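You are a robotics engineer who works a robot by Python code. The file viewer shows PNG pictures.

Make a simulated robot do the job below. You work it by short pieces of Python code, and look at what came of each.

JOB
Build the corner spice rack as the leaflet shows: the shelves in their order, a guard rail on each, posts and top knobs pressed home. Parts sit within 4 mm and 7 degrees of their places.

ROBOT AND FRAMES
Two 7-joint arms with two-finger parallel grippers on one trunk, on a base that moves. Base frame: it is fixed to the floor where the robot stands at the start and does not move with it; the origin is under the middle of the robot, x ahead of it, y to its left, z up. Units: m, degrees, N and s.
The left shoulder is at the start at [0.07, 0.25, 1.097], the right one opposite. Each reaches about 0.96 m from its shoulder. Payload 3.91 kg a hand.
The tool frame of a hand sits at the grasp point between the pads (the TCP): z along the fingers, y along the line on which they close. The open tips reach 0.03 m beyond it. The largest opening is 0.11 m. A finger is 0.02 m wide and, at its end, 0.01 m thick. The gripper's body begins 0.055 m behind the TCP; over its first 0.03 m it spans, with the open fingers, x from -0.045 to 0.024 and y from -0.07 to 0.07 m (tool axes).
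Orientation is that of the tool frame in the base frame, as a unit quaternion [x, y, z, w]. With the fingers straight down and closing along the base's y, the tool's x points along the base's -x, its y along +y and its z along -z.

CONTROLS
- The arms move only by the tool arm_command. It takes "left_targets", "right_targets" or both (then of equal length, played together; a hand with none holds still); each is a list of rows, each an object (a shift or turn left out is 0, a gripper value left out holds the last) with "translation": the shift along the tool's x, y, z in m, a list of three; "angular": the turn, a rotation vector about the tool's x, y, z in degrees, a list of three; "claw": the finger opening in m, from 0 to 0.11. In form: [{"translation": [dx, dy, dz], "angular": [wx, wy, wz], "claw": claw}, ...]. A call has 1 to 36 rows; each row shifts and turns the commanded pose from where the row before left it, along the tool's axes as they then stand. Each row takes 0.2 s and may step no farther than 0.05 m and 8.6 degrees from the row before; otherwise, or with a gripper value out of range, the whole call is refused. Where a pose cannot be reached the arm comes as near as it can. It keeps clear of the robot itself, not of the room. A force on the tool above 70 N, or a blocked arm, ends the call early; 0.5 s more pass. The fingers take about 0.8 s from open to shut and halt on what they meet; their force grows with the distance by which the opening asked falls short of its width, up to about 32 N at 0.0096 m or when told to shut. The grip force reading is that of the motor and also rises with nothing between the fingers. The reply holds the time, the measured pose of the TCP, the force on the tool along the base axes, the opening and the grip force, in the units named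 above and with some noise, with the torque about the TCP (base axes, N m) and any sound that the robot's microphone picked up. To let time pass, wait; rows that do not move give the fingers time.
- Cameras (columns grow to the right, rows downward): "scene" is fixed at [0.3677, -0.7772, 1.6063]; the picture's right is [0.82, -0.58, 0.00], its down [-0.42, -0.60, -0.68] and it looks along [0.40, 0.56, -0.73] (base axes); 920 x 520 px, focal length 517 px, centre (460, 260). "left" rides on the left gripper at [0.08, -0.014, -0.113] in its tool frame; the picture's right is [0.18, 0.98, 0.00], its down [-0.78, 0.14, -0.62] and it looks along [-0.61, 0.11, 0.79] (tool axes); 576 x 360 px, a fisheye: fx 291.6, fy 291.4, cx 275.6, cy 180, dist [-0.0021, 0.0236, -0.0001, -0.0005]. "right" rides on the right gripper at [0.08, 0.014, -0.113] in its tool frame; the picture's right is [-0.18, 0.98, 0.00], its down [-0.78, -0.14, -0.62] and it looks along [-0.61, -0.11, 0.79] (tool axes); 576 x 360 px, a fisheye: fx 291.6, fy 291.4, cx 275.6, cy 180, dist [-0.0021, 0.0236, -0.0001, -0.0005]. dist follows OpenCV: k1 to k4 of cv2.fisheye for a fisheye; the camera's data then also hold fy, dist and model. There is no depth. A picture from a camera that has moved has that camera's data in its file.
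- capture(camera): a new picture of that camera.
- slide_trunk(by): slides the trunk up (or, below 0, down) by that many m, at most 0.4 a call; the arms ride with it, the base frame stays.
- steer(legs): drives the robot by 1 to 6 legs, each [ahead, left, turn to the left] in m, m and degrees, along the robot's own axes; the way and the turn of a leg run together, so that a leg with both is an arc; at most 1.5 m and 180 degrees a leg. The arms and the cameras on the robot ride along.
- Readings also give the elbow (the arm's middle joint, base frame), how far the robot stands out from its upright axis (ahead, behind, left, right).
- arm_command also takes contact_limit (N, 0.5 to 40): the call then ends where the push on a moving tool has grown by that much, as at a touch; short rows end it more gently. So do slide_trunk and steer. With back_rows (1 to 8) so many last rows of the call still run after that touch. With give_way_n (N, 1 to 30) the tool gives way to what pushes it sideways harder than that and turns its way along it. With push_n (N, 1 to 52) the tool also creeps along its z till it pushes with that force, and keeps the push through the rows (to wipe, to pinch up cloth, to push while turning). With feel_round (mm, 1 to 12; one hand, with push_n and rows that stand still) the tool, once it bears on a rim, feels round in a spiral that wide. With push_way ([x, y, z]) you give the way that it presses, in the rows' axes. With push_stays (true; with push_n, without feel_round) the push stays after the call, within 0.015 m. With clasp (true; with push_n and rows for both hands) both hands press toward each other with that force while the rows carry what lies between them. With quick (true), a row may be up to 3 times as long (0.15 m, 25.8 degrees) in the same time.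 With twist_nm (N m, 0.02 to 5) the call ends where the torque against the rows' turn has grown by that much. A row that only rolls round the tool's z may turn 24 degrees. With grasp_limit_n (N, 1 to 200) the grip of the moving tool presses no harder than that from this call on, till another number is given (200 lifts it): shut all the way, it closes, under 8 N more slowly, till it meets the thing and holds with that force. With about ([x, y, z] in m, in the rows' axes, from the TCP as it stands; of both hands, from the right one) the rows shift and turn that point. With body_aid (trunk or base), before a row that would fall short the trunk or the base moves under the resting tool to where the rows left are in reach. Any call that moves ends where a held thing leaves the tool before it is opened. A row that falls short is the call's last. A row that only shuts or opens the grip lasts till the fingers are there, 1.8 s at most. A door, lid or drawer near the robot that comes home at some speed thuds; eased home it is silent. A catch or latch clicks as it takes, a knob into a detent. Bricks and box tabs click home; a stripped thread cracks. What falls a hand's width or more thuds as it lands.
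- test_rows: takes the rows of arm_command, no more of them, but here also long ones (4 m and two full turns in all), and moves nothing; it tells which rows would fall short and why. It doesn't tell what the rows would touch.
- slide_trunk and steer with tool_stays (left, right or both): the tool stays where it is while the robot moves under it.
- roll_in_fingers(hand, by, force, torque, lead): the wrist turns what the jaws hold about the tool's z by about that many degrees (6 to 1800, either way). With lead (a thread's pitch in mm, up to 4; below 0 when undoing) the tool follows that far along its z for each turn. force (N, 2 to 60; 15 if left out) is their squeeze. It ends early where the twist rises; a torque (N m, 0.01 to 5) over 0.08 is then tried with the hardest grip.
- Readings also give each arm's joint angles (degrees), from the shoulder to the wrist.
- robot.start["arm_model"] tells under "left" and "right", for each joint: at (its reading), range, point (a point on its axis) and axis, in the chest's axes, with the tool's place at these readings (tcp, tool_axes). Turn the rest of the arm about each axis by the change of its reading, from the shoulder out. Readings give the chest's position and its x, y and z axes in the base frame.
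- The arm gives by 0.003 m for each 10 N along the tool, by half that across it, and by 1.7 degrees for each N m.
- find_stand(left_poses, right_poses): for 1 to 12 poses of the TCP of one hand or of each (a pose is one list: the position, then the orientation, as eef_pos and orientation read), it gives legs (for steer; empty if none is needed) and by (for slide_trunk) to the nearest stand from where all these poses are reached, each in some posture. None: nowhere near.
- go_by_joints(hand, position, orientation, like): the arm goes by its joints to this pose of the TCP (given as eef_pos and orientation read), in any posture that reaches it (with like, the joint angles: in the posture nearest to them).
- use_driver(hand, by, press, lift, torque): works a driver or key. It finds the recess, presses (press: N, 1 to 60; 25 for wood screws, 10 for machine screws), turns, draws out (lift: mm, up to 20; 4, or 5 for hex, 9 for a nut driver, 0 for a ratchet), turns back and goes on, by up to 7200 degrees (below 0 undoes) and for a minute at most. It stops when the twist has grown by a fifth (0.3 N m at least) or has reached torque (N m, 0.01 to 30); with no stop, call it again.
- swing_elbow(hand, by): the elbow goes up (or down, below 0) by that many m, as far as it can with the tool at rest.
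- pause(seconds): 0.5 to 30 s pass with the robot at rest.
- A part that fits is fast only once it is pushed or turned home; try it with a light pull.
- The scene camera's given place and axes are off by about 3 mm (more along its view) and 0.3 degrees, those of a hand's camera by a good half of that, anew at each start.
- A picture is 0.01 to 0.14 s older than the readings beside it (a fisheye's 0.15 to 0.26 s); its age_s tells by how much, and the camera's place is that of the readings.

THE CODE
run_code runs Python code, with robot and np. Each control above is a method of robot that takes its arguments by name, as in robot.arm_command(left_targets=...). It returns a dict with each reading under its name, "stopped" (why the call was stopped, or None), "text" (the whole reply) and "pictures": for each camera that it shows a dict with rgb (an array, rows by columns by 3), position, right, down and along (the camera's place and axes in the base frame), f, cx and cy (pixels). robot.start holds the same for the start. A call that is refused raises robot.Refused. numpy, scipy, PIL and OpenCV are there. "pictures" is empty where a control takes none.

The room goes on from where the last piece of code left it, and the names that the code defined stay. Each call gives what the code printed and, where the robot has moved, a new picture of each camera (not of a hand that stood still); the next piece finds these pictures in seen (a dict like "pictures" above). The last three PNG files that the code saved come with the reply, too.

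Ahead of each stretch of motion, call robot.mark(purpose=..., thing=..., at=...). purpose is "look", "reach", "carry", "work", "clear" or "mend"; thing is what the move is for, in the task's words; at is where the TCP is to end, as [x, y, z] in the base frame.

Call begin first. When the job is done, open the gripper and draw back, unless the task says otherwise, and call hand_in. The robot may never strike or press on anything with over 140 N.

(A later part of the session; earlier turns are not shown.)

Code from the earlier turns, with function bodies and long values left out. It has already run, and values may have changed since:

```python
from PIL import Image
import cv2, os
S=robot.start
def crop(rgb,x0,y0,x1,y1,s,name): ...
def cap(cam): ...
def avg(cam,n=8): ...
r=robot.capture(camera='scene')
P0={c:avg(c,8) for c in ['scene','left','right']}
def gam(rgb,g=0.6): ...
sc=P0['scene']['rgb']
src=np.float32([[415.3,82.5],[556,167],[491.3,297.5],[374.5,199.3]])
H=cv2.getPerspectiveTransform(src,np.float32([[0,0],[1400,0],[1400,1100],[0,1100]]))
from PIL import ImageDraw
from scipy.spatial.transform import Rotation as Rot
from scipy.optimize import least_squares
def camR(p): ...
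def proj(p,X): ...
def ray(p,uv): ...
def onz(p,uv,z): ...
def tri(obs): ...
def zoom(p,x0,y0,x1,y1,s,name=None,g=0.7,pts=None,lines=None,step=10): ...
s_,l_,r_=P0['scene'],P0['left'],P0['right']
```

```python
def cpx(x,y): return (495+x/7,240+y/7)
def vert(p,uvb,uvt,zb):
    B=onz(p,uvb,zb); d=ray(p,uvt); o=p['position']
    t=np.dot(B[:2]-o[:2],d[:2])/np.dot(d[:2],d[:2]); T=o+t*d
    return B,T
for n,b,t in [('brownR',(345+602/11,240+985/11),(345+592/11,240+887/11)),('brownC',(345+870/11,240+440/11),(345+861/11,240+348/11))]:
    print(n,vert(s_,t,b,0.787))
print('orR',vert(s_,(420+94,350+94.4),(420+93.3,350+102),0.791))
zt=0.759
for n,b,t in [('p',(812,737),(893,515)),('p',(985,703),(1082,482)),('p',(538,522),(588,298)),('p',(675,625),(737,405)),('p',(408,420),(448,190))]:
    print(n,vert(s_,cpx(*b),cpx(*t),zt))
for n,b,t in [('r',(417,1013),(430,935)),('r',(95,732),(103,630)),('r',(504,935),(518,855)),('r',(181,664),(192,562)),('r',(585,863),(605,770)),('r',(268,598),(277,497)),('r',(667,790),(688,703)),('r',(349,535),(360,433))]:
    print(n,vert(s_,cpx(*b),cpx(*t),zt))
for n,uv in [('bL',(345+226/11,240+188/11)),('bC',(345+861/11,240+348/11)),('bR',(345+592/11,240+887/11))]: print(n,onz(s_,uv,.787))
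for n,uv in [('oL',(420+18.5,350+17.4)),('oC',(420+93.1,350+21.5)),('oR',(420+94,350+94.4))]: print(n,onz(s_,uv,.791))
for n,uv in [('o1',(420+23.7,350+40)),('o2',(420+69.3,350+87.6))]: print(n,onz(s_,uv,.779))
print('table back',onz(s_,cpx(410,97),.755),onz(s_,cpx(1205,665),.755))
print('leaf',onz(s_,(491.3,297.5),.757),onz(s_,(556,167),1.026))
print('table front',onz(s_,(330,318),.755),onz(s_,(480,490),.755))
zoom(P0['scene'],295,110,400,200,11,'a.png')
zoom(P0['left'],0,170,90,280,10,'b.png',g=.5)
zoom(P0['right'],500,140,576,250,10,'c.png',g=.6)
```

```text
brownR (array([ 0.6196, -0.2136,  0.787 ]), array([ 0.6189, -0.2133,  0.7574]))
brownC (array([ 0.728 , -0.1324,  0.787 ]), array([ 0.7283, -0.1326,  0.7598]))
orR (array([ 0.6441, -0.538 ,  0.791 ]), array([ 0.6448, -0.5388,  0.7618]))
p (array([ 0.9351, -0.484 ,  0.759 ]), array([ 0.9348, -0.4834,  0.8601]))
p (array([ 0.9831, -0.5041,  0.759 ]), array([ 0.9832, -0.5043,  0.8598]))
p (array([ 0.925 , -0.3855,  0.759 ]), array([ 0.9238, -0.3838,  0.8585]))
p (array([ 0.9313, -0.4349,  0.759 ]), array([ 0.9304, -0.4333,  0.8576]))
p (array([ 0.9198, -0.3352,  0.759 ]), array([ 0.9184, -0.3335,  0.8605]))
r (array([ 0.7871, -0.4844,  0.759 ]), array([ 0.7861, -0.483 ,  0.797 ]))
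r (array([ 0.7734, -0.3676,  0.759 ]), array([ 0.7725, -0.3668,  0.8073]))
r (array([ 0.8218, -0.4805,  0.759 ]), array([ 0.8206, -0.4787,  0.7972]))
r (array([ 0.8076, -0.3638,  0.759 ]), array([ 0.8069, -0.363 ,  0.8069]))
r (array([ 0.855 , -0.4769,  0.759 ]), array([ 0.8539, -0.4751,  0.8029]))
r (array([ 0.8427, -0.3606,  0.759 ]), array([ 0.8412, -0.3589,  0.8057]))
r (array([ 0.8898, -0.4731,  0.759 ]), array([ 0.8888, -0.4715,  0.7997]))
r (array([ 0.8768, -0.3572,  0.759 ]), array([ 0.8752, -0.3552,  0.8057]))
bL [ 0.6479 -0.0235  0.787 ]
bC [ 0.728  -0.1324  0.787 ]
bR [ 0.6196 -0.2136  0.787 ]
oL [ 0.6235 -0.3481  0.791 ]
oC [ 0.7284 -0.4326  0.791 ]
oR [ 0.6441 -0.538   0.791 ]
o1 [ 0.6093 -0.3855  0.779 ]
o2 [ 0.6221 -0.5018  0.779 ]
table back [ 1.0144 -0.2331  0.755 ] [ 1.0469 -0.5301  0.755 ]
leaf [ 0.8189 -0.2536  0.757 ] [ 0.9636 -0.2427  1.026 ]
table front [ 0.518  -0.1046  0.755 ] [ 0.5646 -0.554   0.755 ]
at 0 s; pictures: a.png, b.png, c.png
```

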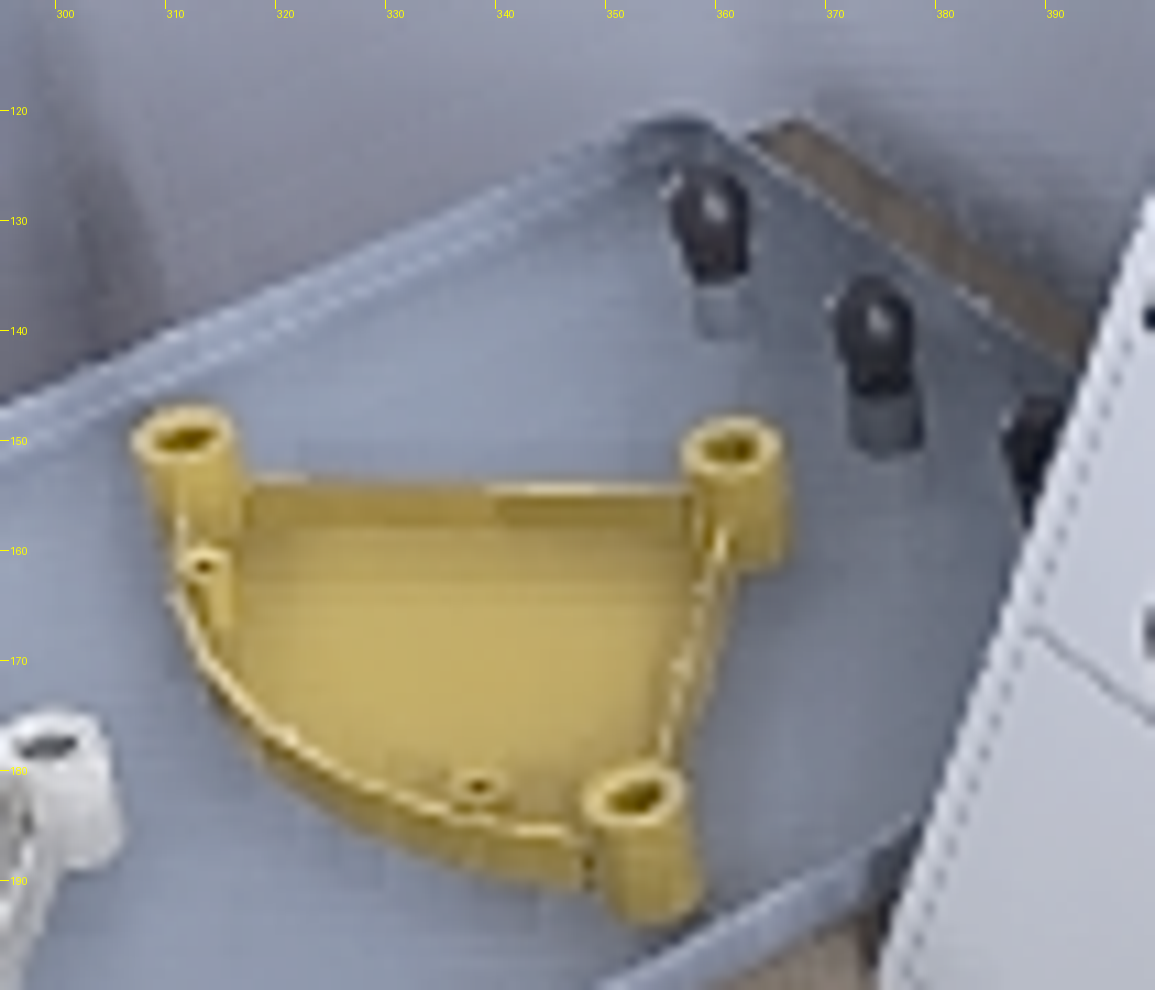

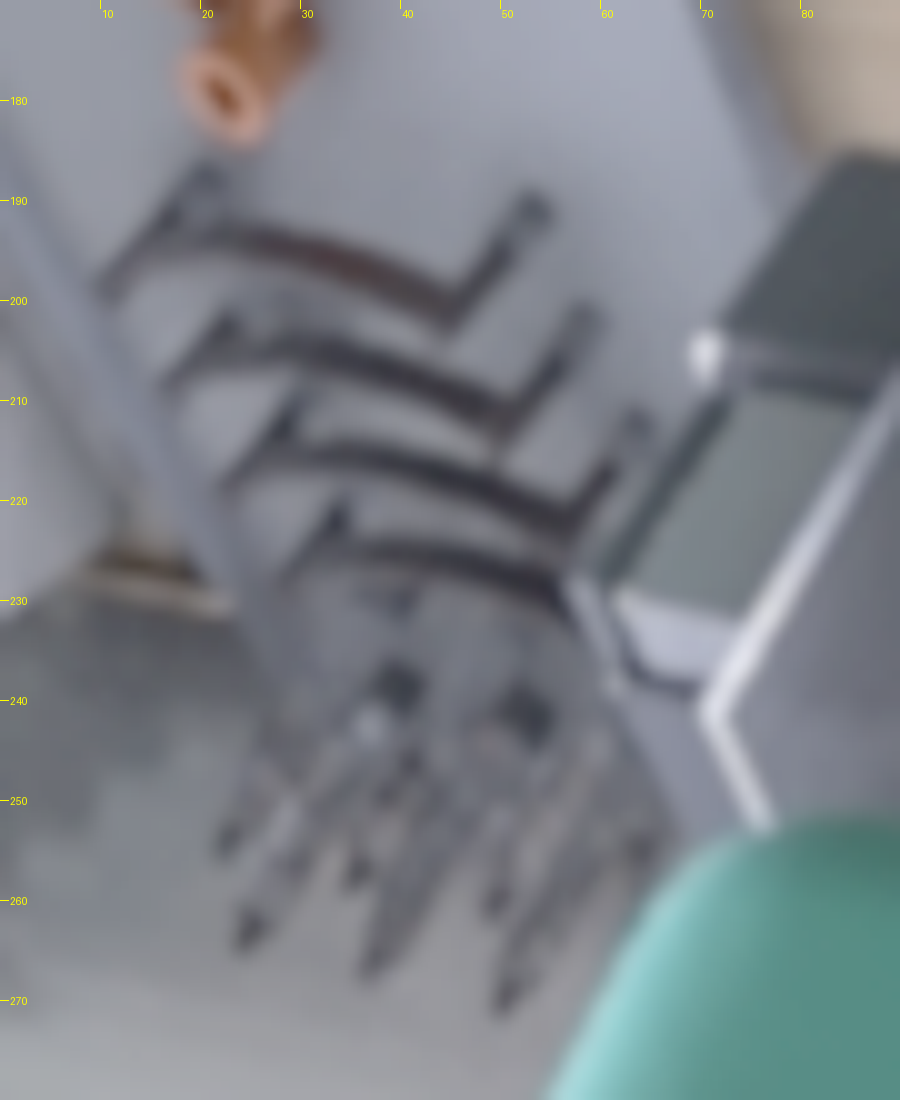

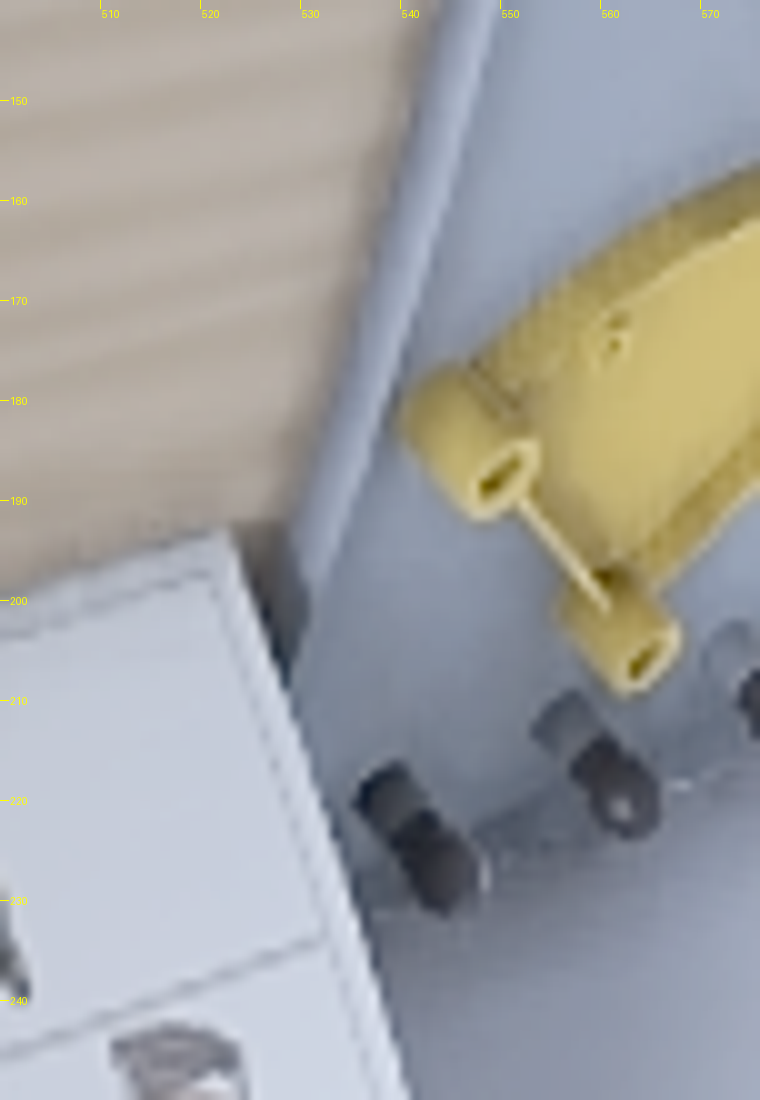

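```python
def vline(obs):
    A=[];b=[]
    for p,uv in obs:
        d=ray(p,uv); n=np.array([-d[1],d[0]]); n/=np.linalg.norm(n); A.append(n); b.append(n@p['position'][:2])
    return np.linalg.lstsq(np.array(A),np.array(b),rcond=None)[:2]
print('wall corner',vline([(s_,(270,2)),(s_,(303,130)),(l_,(1150/2.5,445/2.5)),(l_,(1335/2.5,755/2.5))]))
print('floor corner left',onz(s_,(163,303),0),onz(l_,(1200/2.5,18/2.5),0),onz(s_,(213,280),0))
for uv in [(203,8),(85,68),(0,125),(28,45),(100,75),(197,37),(105,88)]:
    print(uv,[onz(r_,uv,z) for z in (0,.4,.75,.9)])
for uv in [(205,402),(170,402),(120,418),(78,458)]:
    print('base',uv,[onz(s_,uv,z) for z in (.2,.3,.35)])
def ortho(p,x0,x1,y0,y1,z,res,name=None,g=.7):
    xs=np.arange(x1,x0,-res); ys=np.arange(y1,y0,-res)
    X,Y=np.meshgrid(xs,ys,indexing='ij')
    uv=proj(p,np.c_[X.ravel(),Y.ravel(),np.full(X.size,z)]).reshape(*X.shape,2).astype(np.float32)-.5
    im=cv2.remap(gam(p['rgb'],g),uv[...,0],uv[...,1],cv2.INTER_CUBIC)
    if name: Image.fromarray(im).save(name)
    return im
ortho(s_,0.2,1.2,-.9,.6,.759,.001,'a.png')
zoom(r_,0,0,240,200,5,'b.png',step=20)
zoom(l_,0,0,200,140,5,'c.png',step=20)
```

```text
wall corner (array([0.8808, 1.0174]), array([0.]))
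floor corner left [0.1444 0.9405 0.    ] [0.1482 0.934  0.    ] [0.3432 0.9473 0.    ]
(203, 8) [array([ 0.3595, -0.615 ,  0.    ]), array([ 0.3522, -0.5175,  0.4   ]), array([ 0.3458, -0.4322,  0.75  ]), array([ 0.3431, -0.3957,  0.9   ])]
(85, 68) [array([ 0.4355, -1.219 ,  0.    ]), array([ 0.4016, -0.9101,  0.4   ]), array([ 0.372 , -0.6398,  0.75  ]), array([ 0.3593, -0.524 ,  0.9   ])]
(0, 125) [array([ 0.518 , -2.0193,  0.    ]), array([ 0.4553, -1.4303,  0.4   ]), array([ 0.4003, -0.9149,  0.75  ]), array([ 0.3768, -0.694 ,  0.9   ])]
(28, 45) [array([ 0.2104, -1.4981,  0.    ]), array([ 0.2553, -1.0915,  0.4   ]), array([ 0.2946, -0.7357,  0.75  ]), array([ 0.3114, -0.5833,  0.9   ])]
(100, 75) [array([ 0.4921, -1.1549,  0.    ]), array([ 0.4384, -0.8684,  0.4   ]), array([ 0.3914, -0.6178,  0.75  ]), array([ 0.3713, -0.5104,  0.9   ])]
(197, 37) [array([ 0.4658, -0.6676,  0.    ]), array([ 0.4213, -0.5517,  0.4   ]), array([ 0.3824, -0.4503,  0.75  ]), array([ 0.3657, -0.4069,  0.9   ])]
(105, 88) [array([ 0.5576, -1.1567,  0.    ]), array([ 0.481 , -0.8696,  0.4   ]), array([ 0.4139, -0.6184,  0.75  ]), array([ 0.3852, -0.5108,  0.9   ])]
base (205, 402) [array([0.1782, 0.2649, 0.2   ]), array([0.1916, 0.1908, 0.3   ]), array([0.1984, 0.1538, 0.35  ])]
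base (170, 402) [array([0.0934, 0.3249, 0.2   ]), array([0.1129, 0.2465, 0.3   ]), array([0.1227, 0.2073, 0.35  ])]
base (120, 418) [array([-0.0383,  0.3561,  0.2   ]), array([-0.0095,  0.2755,  0.3   ]), array([0.005 , 0.2352, 0.35  ])]
base (78, 458) [array([-0.157 ,  0.2968,  0.2   ]), array([-0.1197,  0.2204,  0.3   ]), array([-0.101 ,  0.1822,  0.35  ])]
at 0 s; pictures: a.png, b.png, c.png
```

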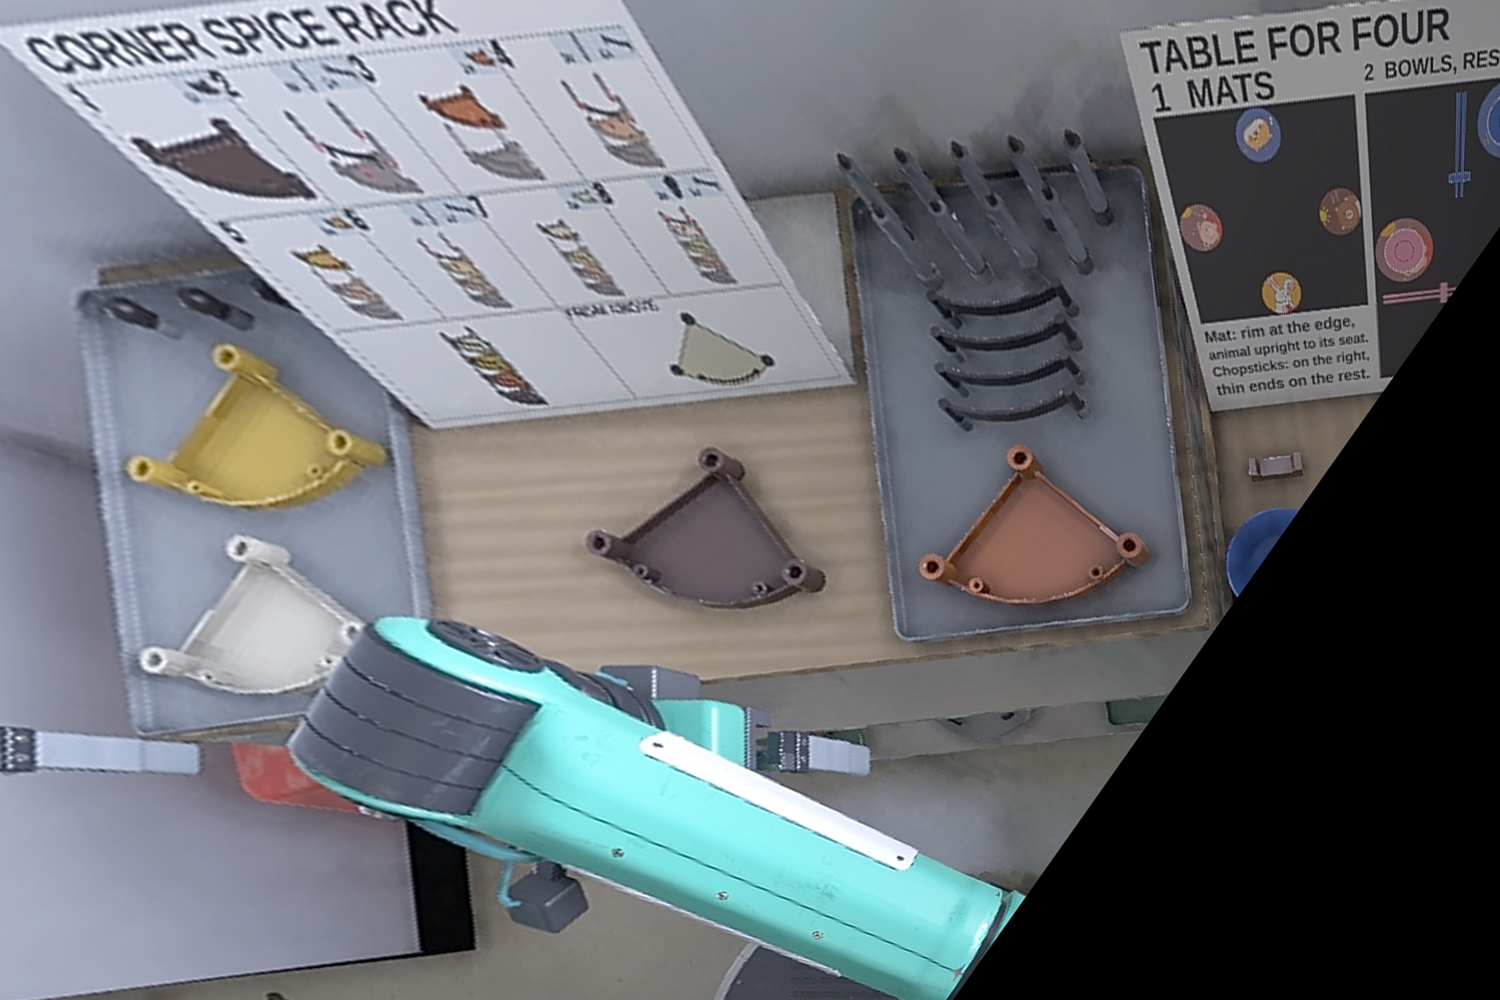

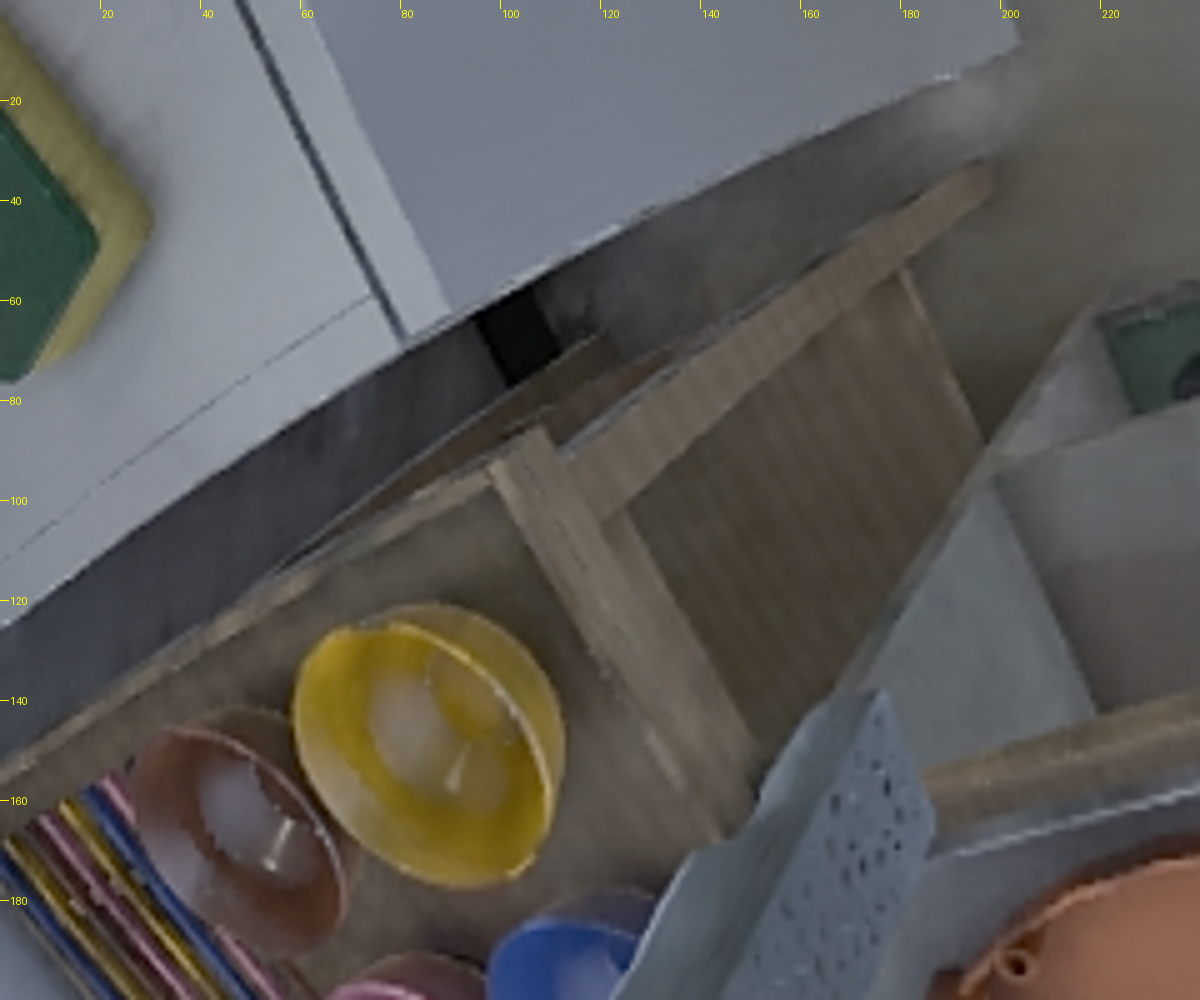

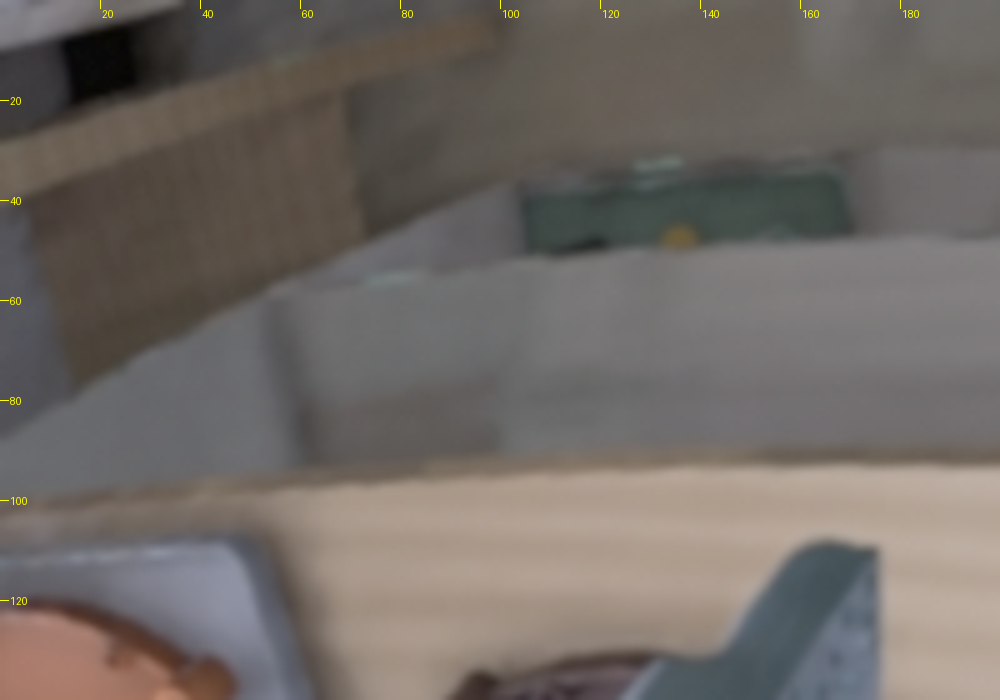

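```python
def pose(r,h): return np.array(r[h+'_eef_pos']),Rot.from_quat(r[h+'_orientation'])
pl,Rl=pose(S,'left')
def box(x0,x1,y0,y1,z0,z1):
    L=[]
    for z in (z0,z1): L.append([(x0,y0,z),(x1,y0,z),(x1,y1,z),(x0,y1,z),(x0,y0,z)])
    for x in (x0,x1):
        for y in (y0,y1): L.append([(x,y,z0),(x,y,z1)])
    return L
Ls=box(-.045,.024,-.07,.07,-.055,-.085)+[[(0,0,.03),(0,0,-.19)],[(-.09,0,-.085),(-.09,0,-.135)],[(.08,-.014,-.113),(0,0,0)]]
zoom(s_,80,20,250,220,6,'a.png',lines=[proj(s_,pl+Rl.apply(L)) for L in Ls],step=20)
pr,Rr=pose(S,'right')
Ls[-1]=[(.08,.014,-.113),(0,0,0)]
zoom(s_,170,205,360,410,6,'b.png',lines=[proj(s_,pr+Rr.apply(L)) for L in Ls],step=20)
def ori(yaw=0,tilt=0,roll=0):
    # yaw about z, tilt: fingers lean forward (about the closing line), roll: about heading
    return Rot.from_euler('z',yaw,degrees=True)*Rot.from_euler('x',roll,degrees=True)*Rot.from_euler('y',-tilt,degrees=True)*Rot.from_quat([0,1,0,0])
print(ori(0,30).as_matrix())
def PQ(p,R): return list(map(float,p))+list(map(float,R.as_quat()))
for tl in (0,15,25,30):
    r=robot.find_stand(right_poses=[PQ((.983,-.504,.83),ori(6,tl)),PQ((.96,-.305,.83),ori(6,tl)),PQ((.62,-.21,.85),ori(6,tl)),PQ((.86,-.42,.82),ori(96,0))])
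    print(tl,r['text'] if isinstance(r,dict) else r)
    r=robot.find_stand(right_poses=[PQ((.983,-.504,.83),ori(6,tl)),PQ((.96,-.305,.83),ori(6,tl)),PQ((.62,-.21,.85),ori(6,tl)),PQ((.86,-.42,.82),ori(-84,0))])
    print(tl,r['text'] if isinstance(r,dict) else r)
```

```text
[[-0.866  0.     0.5  ]
 [ 0.     1.     0.   ]
 [-0.5    0.    -0.866]]
0 legs: [[0.225, -0.225, 0.0], [0.0, 0.0, 15.0]]
by: 0.0
0 legs: [[0.225, -0.225, 0.0], [0.0, 0.0, 15.0]]
by: 0.0
15 legs: [[0.225, -0.225, 0.0], [0.0, 0.0, 15.0]]
by: 0.0
15 legs: [[0.225, -0.225, 0.0], [0.0, 0.0, 15.0]]
by: 0.0
25 legs: [[0.225, -0.225, 0.0]]
by: 0.0
25 legs: [[0.225, -0.225, 0.0]]
by: 0.0
30 legs: [[0.225, -0.225, 0.0]]
by: 0.0
30 legs: [[0.225, -0.225, 0.0]]
by: 0.0
at 0 s; pictures: scene, a.png, b.png
```

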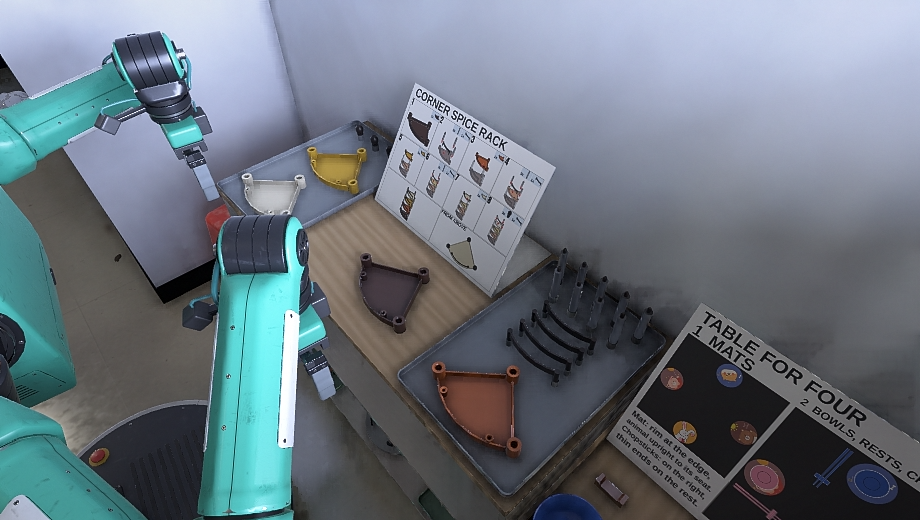

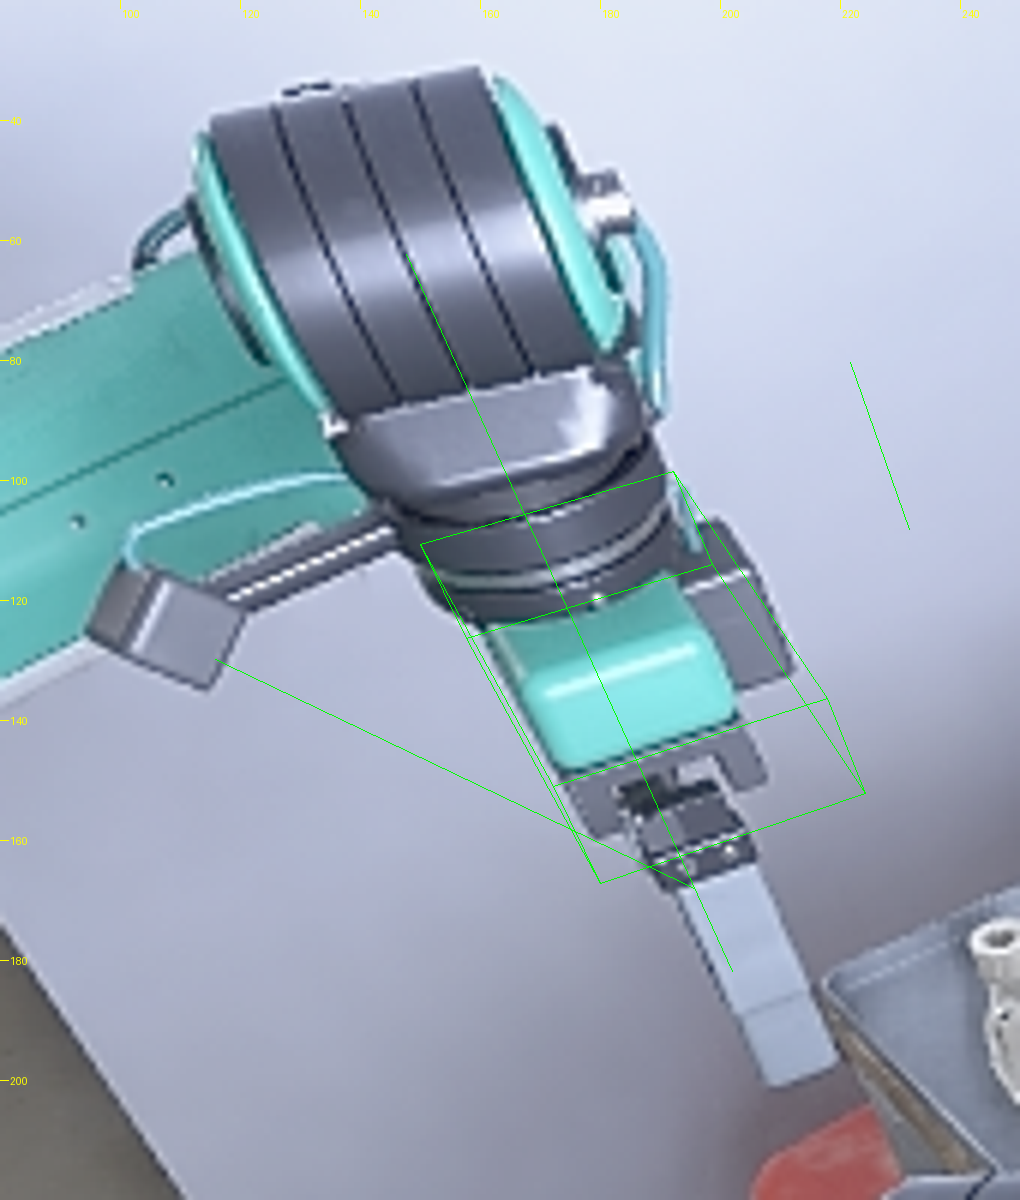

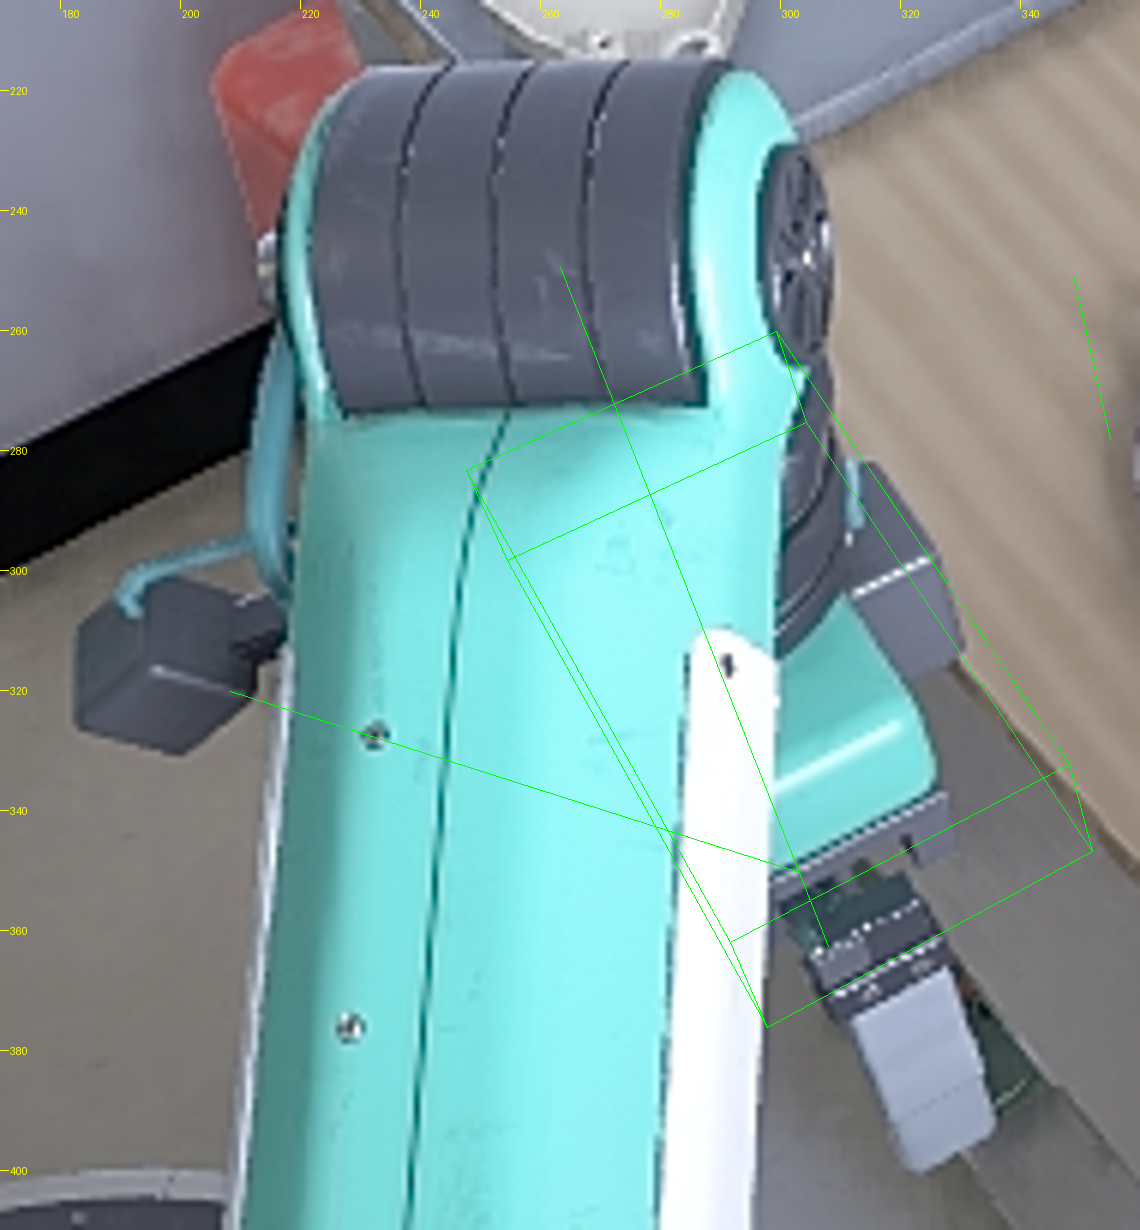

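```python
AM=S['arm_model']
def fk(h,q,full=False):
    m=AM[h]; R=np.eye(3); t=np.zeros(3); pts=[]
    for i in range(7):
        a=np.array(m['axis'][i]); a=a/np.linalg.norm(a); c=np.array(m['point'][i])
        pts.append(R@c+t)
        Ri=Rot.from_rotvec(a*np.radians(q[i]-m['at'][i])).as_matrix()
        t=R@(c-Ri@c)+t; R=R@Ri
    p=R@np.array(m['tcp'])+t; Rt=R@np.array(m['tool_axes']).T
    return (p,Rt,pts) if full else (p,Rt)
def ik(h,p,R,q0,chest,elb=None):
    cp,cy=chest; Rc=Rot.from_euler('z',cy,degrees=True)
    pc=Rc.inv().apply(np.array(p)-cp); Rm=(Rc.inv()*R).as_matrix()
    lo,hi=np.array(AM[h]['range']).T
    def f(q):
        a,b,pts=fk(h,q,True)
        e=list((a-pc)*1000)+list(Rot.from_matrix(b@Rm.T).as_rotvec()*300)+list((q-np.array(q0))*.005)
        if elb is not None: e.append((pts[3][2]-elb)*5)
        return e
    s=least_squares(f,np.clip(q0,lo+.1,hi-.1),bounds=(lo,hi))
    return np.round(s.x),round(float(np.linalg.norm(s.fun[:6])),1),np.round(Rc.apply(fk(h,s.x,True)[2][3])+cp,2)
print('knobs')
for uv,uv2 in [((295+710/11,110+210/11),None),((295+875/11,110+318/11),(562.5,220.2)),((295+1042/11,110+436/11),(544.4,227.6))]:
    print(onz(s_,uv,.795), tri([(s_,uv),(r_,uv2)]) if uv2 else '')
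print(vert(s_,(295+885/11,110+438/11),(295+875/11,110+318/11),.759))
# gripper body half width
for uv in [(57,350),(510,325),(81,272),(473,236)]:
    d=Rr.inv().apply(ray(r_,uv)); o=Rr.inv().apply(r_['position']-pr); print(o,o+d*(0.022-o[0])/d[0])
for ch in [(np.array([.184,-.1,1.25]),6.3)]:
  for q0 in ([71,50,-45,90,-78,100,-122],[71,50,-45,90,102,-100,58]):
    print(ch,q0)
    for n,p,R in [('far',(.983,-.504,.83),ori(6,20)),('left',(.961,-.305,.83),ori(45,25)),('R1',(.62,-.21,.85),ori(30,20)),('L1',(.648,-.02,.85),ori(30,20)),('L3',(.648,-.02,1.1),ori(30,20)),('R3',(.62,-.21,1.1),ori(30,20)),('rail4',(.87,-.415,.82),ori(96,0)),('railtop',(.6,-.125,1.17),ori(82,0)),('or',(.685,-.4,.795),ori(141,0)),('orp',(.695,-.09,.92),ori(126,0))]:
        print(n,*ik('right',p,R,q0,ch,-.1))
  for n,p,R in [('knob',(.885,.40,.81),ori(6,20)),('ye',(.79,.29,.795),ori(-129,0)),('wh',(.6,.26,.795),ori(-129,0)),('whp',(.685,-.165,1.14),ori(-143,0)),('kR',(.62,-.21,1.17),ori(-30,20)),('kL',(.648,-.02,1.17),ori(-30,20))]:
        print(n,*ik('left',p,R,S['left_joint angles'],ch,-.1))
```

```text
knobs
[0.8682 0.4215 0.795 ] 
[0.8791 0.3541 0.795 ] (array([0.8799, 0.3538, 0.7937]), [array([0.38, 0.36]), array([0.47, 0.02])])
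[0.8879 0.2858 0.795 ] (array([0.8882, 0.2833, 0.7941]), [array([0.62, 0.69]), array([0.84, 0.11])])
(array([0.8778, 0.3553, 0.759 ]), array([0.8793, 0.3546, 0.7946]))
[ 0.0793  0.0122 -0.1143] [ 0.022  -0.0568 -0.0993]
[ 0.0793  0.0122 -0.1143] [ 0.022   0.0509 -0.0995]
[ 0.0793  0.0122 -0.1143] [ 0.022  -0.0605 -0.0727]
[ 0.0793  0.0122 -0.1143] [ 0.022   0.0528 -0.0745]
(array([ 0.184, -0.1  ,  1.25 ]), 6.3) [71, 50, -45, 90, -78, 100, -122]
far [  66.   45.  -84.   53. -101.   51. -170.] 0.0 [ 0.58 -0.58  1.13]
left [  87.   35. -127.   73.  -90.   26. -172.] 40.7 [ 0.63 -0.52  1.22]
R1 [  65.   49. -104.  128. -143.   67. -112.] 0.0 [ 0.56 -0.6   1.13]
L1 [  73.   18. -108.  109. -134.   70. -101.] 0.0 [ 0.66 -0.4   1.13]
L3 [  74.   16.  -70.  119. -116.  104. -111.] 0.0 [ 0.66 -0.39  1.15]
R3 [  67.   47.  -59.  140. -108.  101. -120.] 0.0 [ 0.57 -0.59  1.15]
rail4 [  95.   40. -147.   95. -131.   32. -172.] 148.7 [ 0.62 -0.55  1.26]
railtop [  81.   25.  -61.  123.  -83.  115. -159.] 0.0 [ 0.66 -0.45  1.2 ]
or [  85.   42. -147.  113. -164.   40. -172.] 198.6 [ 0.61 -0.57  1.21]
orp [ 116.    0. -147.  117. -111.   30. -172.] 87.9 [ 0.64 -0.29  1.41]
(array([ 0.184, -0.1  ,  1.25 ]), 6.3) [71, 50, -45, 90, 102, -100, 58]
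far [ 66.  45. -84.  53.  79. -51.  10.] 0.0 [ 0.58 -0.58  1.13]
left [ 68.  38. -89.  64.  86. -46. -15.] 0.0 [ 0.6  -0.54  1.13]
R1 [  65.   49. -104.  128.   37.  -67.   68.] 0.0 [ 0.56 -0.6   1.13]
L1 [  73.   18. -108.  109.   46.  -70.   79.] 0.0 [ 0.66 -0.4   1.13]
L3 [  74.   16.  -70.  119.   64. -104.   69.] 0.0 [ 0.66 -0.39  1.15]
R3 [  67.   47.  -59.  140.   72. -101.   60.] 0.0 [ 0.57 -0.59  1.15]
rail4 [ 66.  47. -88.  73.  79. -70. -63.] 0.0 [ 0.57 -0.59  1.14]
railtop [  81.   25.  -61.  123.   97. -115.   21.] 0.0 [ 0.66 -0.46  1.2 ]
or [ 57.  63. -91. 107.  65. -66. -85.] 0.0 [ 0.48 -0.67  1.14]
orp [ 73.  26. -91. 104.  73. -85. -41.] 0.0 [ 0.65 -0.46  1.15]
knob [ 69.  42. -94.  58.  78. -48.  21.] 0.0 [0.48 0.44 1.14]
ye [  70.   41.  -99.   74.   81.  -65. -100.] 0.0 [0.49 0.44 1.14]
wh [  65.   59. -102.  110.   64.  -65.  -77.] 0.0 [0.38 0.51 1.15]
whp [  78.   -2.  -65.   91.   78. -115.  -61.] 0.0 [0.62 0.17 1.18]
kR [  76.   -6.  -64.  108.   63. -113.   63.] 0.0 [0.61 0.14 1.16]
kL [  74.   22.  -57.  122.   73. -110.   52.] 0.0 [0.57 0.33 1.16]
at 0 s; pictures: none, as the robot has not moved
```

```python
ST={'r':S}
LOG=[]
def show(r,h=None):
    ST['r']=r; LOG.append({k:v for k,v in r.items() if k!='pictures'})
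    hs=[h] if h else ['left','right']
    print('t',r.get('clock'),'stopped',r['stopped'],'chest',r.get('chest position'))
    for h in hs:
        p,R=pose(r,h); e=(R*Rot.from_quat([0,1,0,0]).inv()).as_euler('ZXY',degrees=True)
        print(' ',h,p,'yaw/tilt/roll',np.round([e[0],-e[2],e[1]],2),'F',r[h+'_ft_force'],'T',r[h+'_ft_torque'],'gap',r[h+'_finger_gap'],r[h+'_gripper_force'],'q',np.round(r[h+'_joint angles']),'elb',np.round(r[h+'_elbow'],2))
    known=('clock','left_','right_','trunk travel','robot x','stands out','chest ')
    ex=[l for l in r['text'].split('\n') if not l.startswith(known)]
    if ex: print('  >>',' | '.join(ex))
    return r
robot.mark(purpose='reach',thing='first post',at=[0.935,-0.484,0.83])
r=show(robot.slide_trunk(by=0.13))
try:
    r=show(robot.go_by_joints(hand='right',position=[0.55,-0.42,1.03],orientation=list(map(float,ori(0,10).as_quat())),like=[62,58,-80,108,80,-75,40]))
except robot.Refused as e: print('refused',e)
print(r['text'])
```

```text
t 2.2 stopped None chest [0.0047, -0.0023, 1.2259]
  left [0.4168 0.0824 1.1931] yaw/tilt/roll [-0.11 -0.11  0.11] F [0.0, 0.4, 1.0] T [-0.02, -0.01, -0.01] gap 0.1099 0.1 q [  88.   27.  -61.  122.  104. -115.   97.] elb [0.43 0.41 1.22]
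  right [ 0.419  -0.3481  1.1577] yaw/tilt/roll [-0.   -0.11  0.11] F [0.0, 0.0, 0.5] T [0.02, 0.0, -0.01] gap 0.1102 0.0 q [  71.   70.  -45.  127.  -79.  115. -122.] elb [ 0.22 -0.62  1.19]
t 7.3 stopped None chest [0.0043, -0.0013, 1.2269]
  left [0.4162 0.0812 1.1938] yaw/tilt/roll [-0.11 -0.11  0.11] F [-0.4, -1.0, 0.5] T [-0.01, -0.02, -0.01] gap 0.1099 0.1 q [  88.   27.  -61.  121.  104. -115.   97.] elb [0.43 0.41 1.22]
  right [ 0.5493 -0.4211  1.0287] yaw/tilt/roll [0.02 9.87 0.23] F [0.8, -0.1, 0.2] T [0.0, -0.01, -0.02] gap 0.1102 0.1 q [ 73.  72. -71. 110.  80. -86.  37.] elb [ 0.21 -0.63  1.19]
clock: 7.3
left_eef_pos: [0.4162, 0.0812, 1.1938]
left_orientation: [0.001, 1.0, 0.001, -0.001]
left_ft_force: [-0.4, -1.0, 0.5]
left_ft_torque: [-0.01, -0.02, -0.01]
left_finger_gap: 0.1099
left_gripper_force: 0.1
left_joint angles: [88.2, 26.9, -60.6, 121.4, 104.4, -115.1, 97.3]
left_elbow: [0.433, 0.4147, 1.2239]
right_eef_pos: [0.5493, -0.4211, 1.0287]
right_orientation: [0.0, 0.996, 0.002, 0.086]
right_ft_force: [0.8, -0.1, 0.2]
right_ft_torque: [0.0, -0.01, -0.02]
right_finger_gap: 0.1102
right_gripper_force: 0.1
right_joint angles: [72.8, 72.2, -70.7, 109.9, 80.2, -86.3, 36.7]
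right_elbow: [0.2072, -0.6258, 1.188]
trunk travel left (down, up): [-0.662, 0.278]
robot x, y, heading: [-0.0026, 0.0013, 0.0]
stands out: [0.585, 0.29, 0.494, 0.704]
chest position: [0.0043, -0.0013, 1.2269]
chest axes: [[1.0, 0.0, -0.0034], [0.0, 1.0, 0.0012], [0.0034, -0.0012, 1.0]]
at 7 s; pictures: scene, right, left
```

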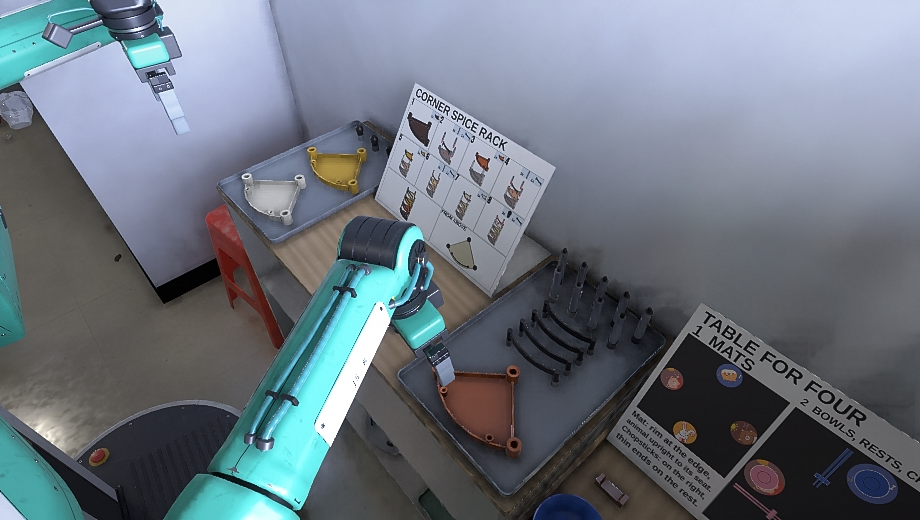

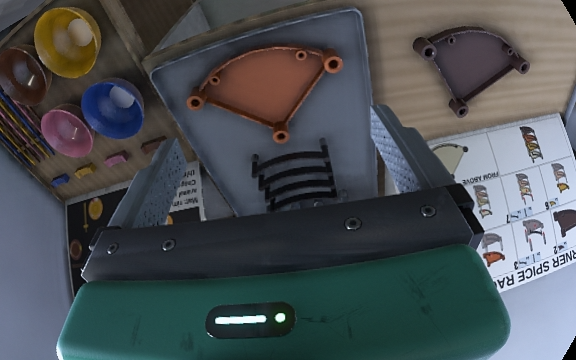

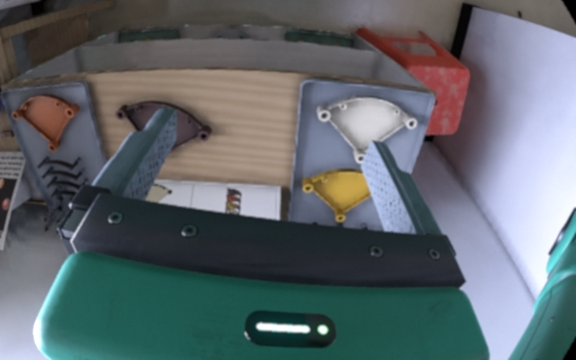

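```python
V={'0':P0}
VP={'0':{h:pose(S,h) for h in ('left','right')}}
def keep(name,cams=('scene','left','right'),n=4):
    V[name]={c:avg(c,n) for c in cams}; VP[name]={h:pose(ST['r'],h) for h in ('left','right')}
    for h in cams:
        if h!='scene':
            p,R=VP[name][h]; print(name,h,'cam in tool',R.inv().apply(V[name][h]['position']-p),R.inv().apply(V[name][h]['along']))
    return V[name]
keep('1')
r=show(robot.steer(legs=[[0.165,-0.08,6.0]]))
print(r['robot x, y, heading'],r['stands out'])
keep('2')
zoom(V['1']['right'],170,10,550,220,4,'a.png',step=20)
zoom(V['2']['right'],150,0,450,220,5,'b.png',step=20,g=.55)
```

```text
1 left cam in tool [ 0.0797 -0.0158 -0.1142] [-0.6054  0.1105  0.7881]
1 right cam in tool [ 0.0781  0.0141 -0.1125] [-0.6057 -0.1106  0.7879]
t 9.5 stopped None chest [0.1715, -0.0733, 1.2261]
  left [0.5721 0.0523 1.1944] yaw/tilt/roll [ 5.96 -0.22  0.13] F [-0.5, -1.2, 0.6] T [0.0, 0.0, 0.0] gap 0.1099 0.2 q [  88.   27.  -60.  122.  104. -115.   97.] elb [0.56 0.39 1.22]
  right [ 0.7601 -0.4328  1.0289] yaw/tilt/roll [6.11 9.89 0.16] F [0.3, -0.6, 0.7] T [-0.03, 0.0, 0.02] gap 0.1102 0.0 q [ 73.  72. -71. 110.  80. -86.  37.] elb [ 0.44 -0.67  1.19]
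[0.1674, -0.0728, 6.2] [0.585, 0.29, 0.494, 0.703]
2 left cam in tool [ 0.0799 -0.0139 -0.1123] [-0.6069  0.1105  0.7872]
2 right cam in tool [ 0.0801  0.0142 -0.1134] [-0.606  -0.1097  0.7879]
at 10 s; pictures: scene, right, left, a.png, b.png
```

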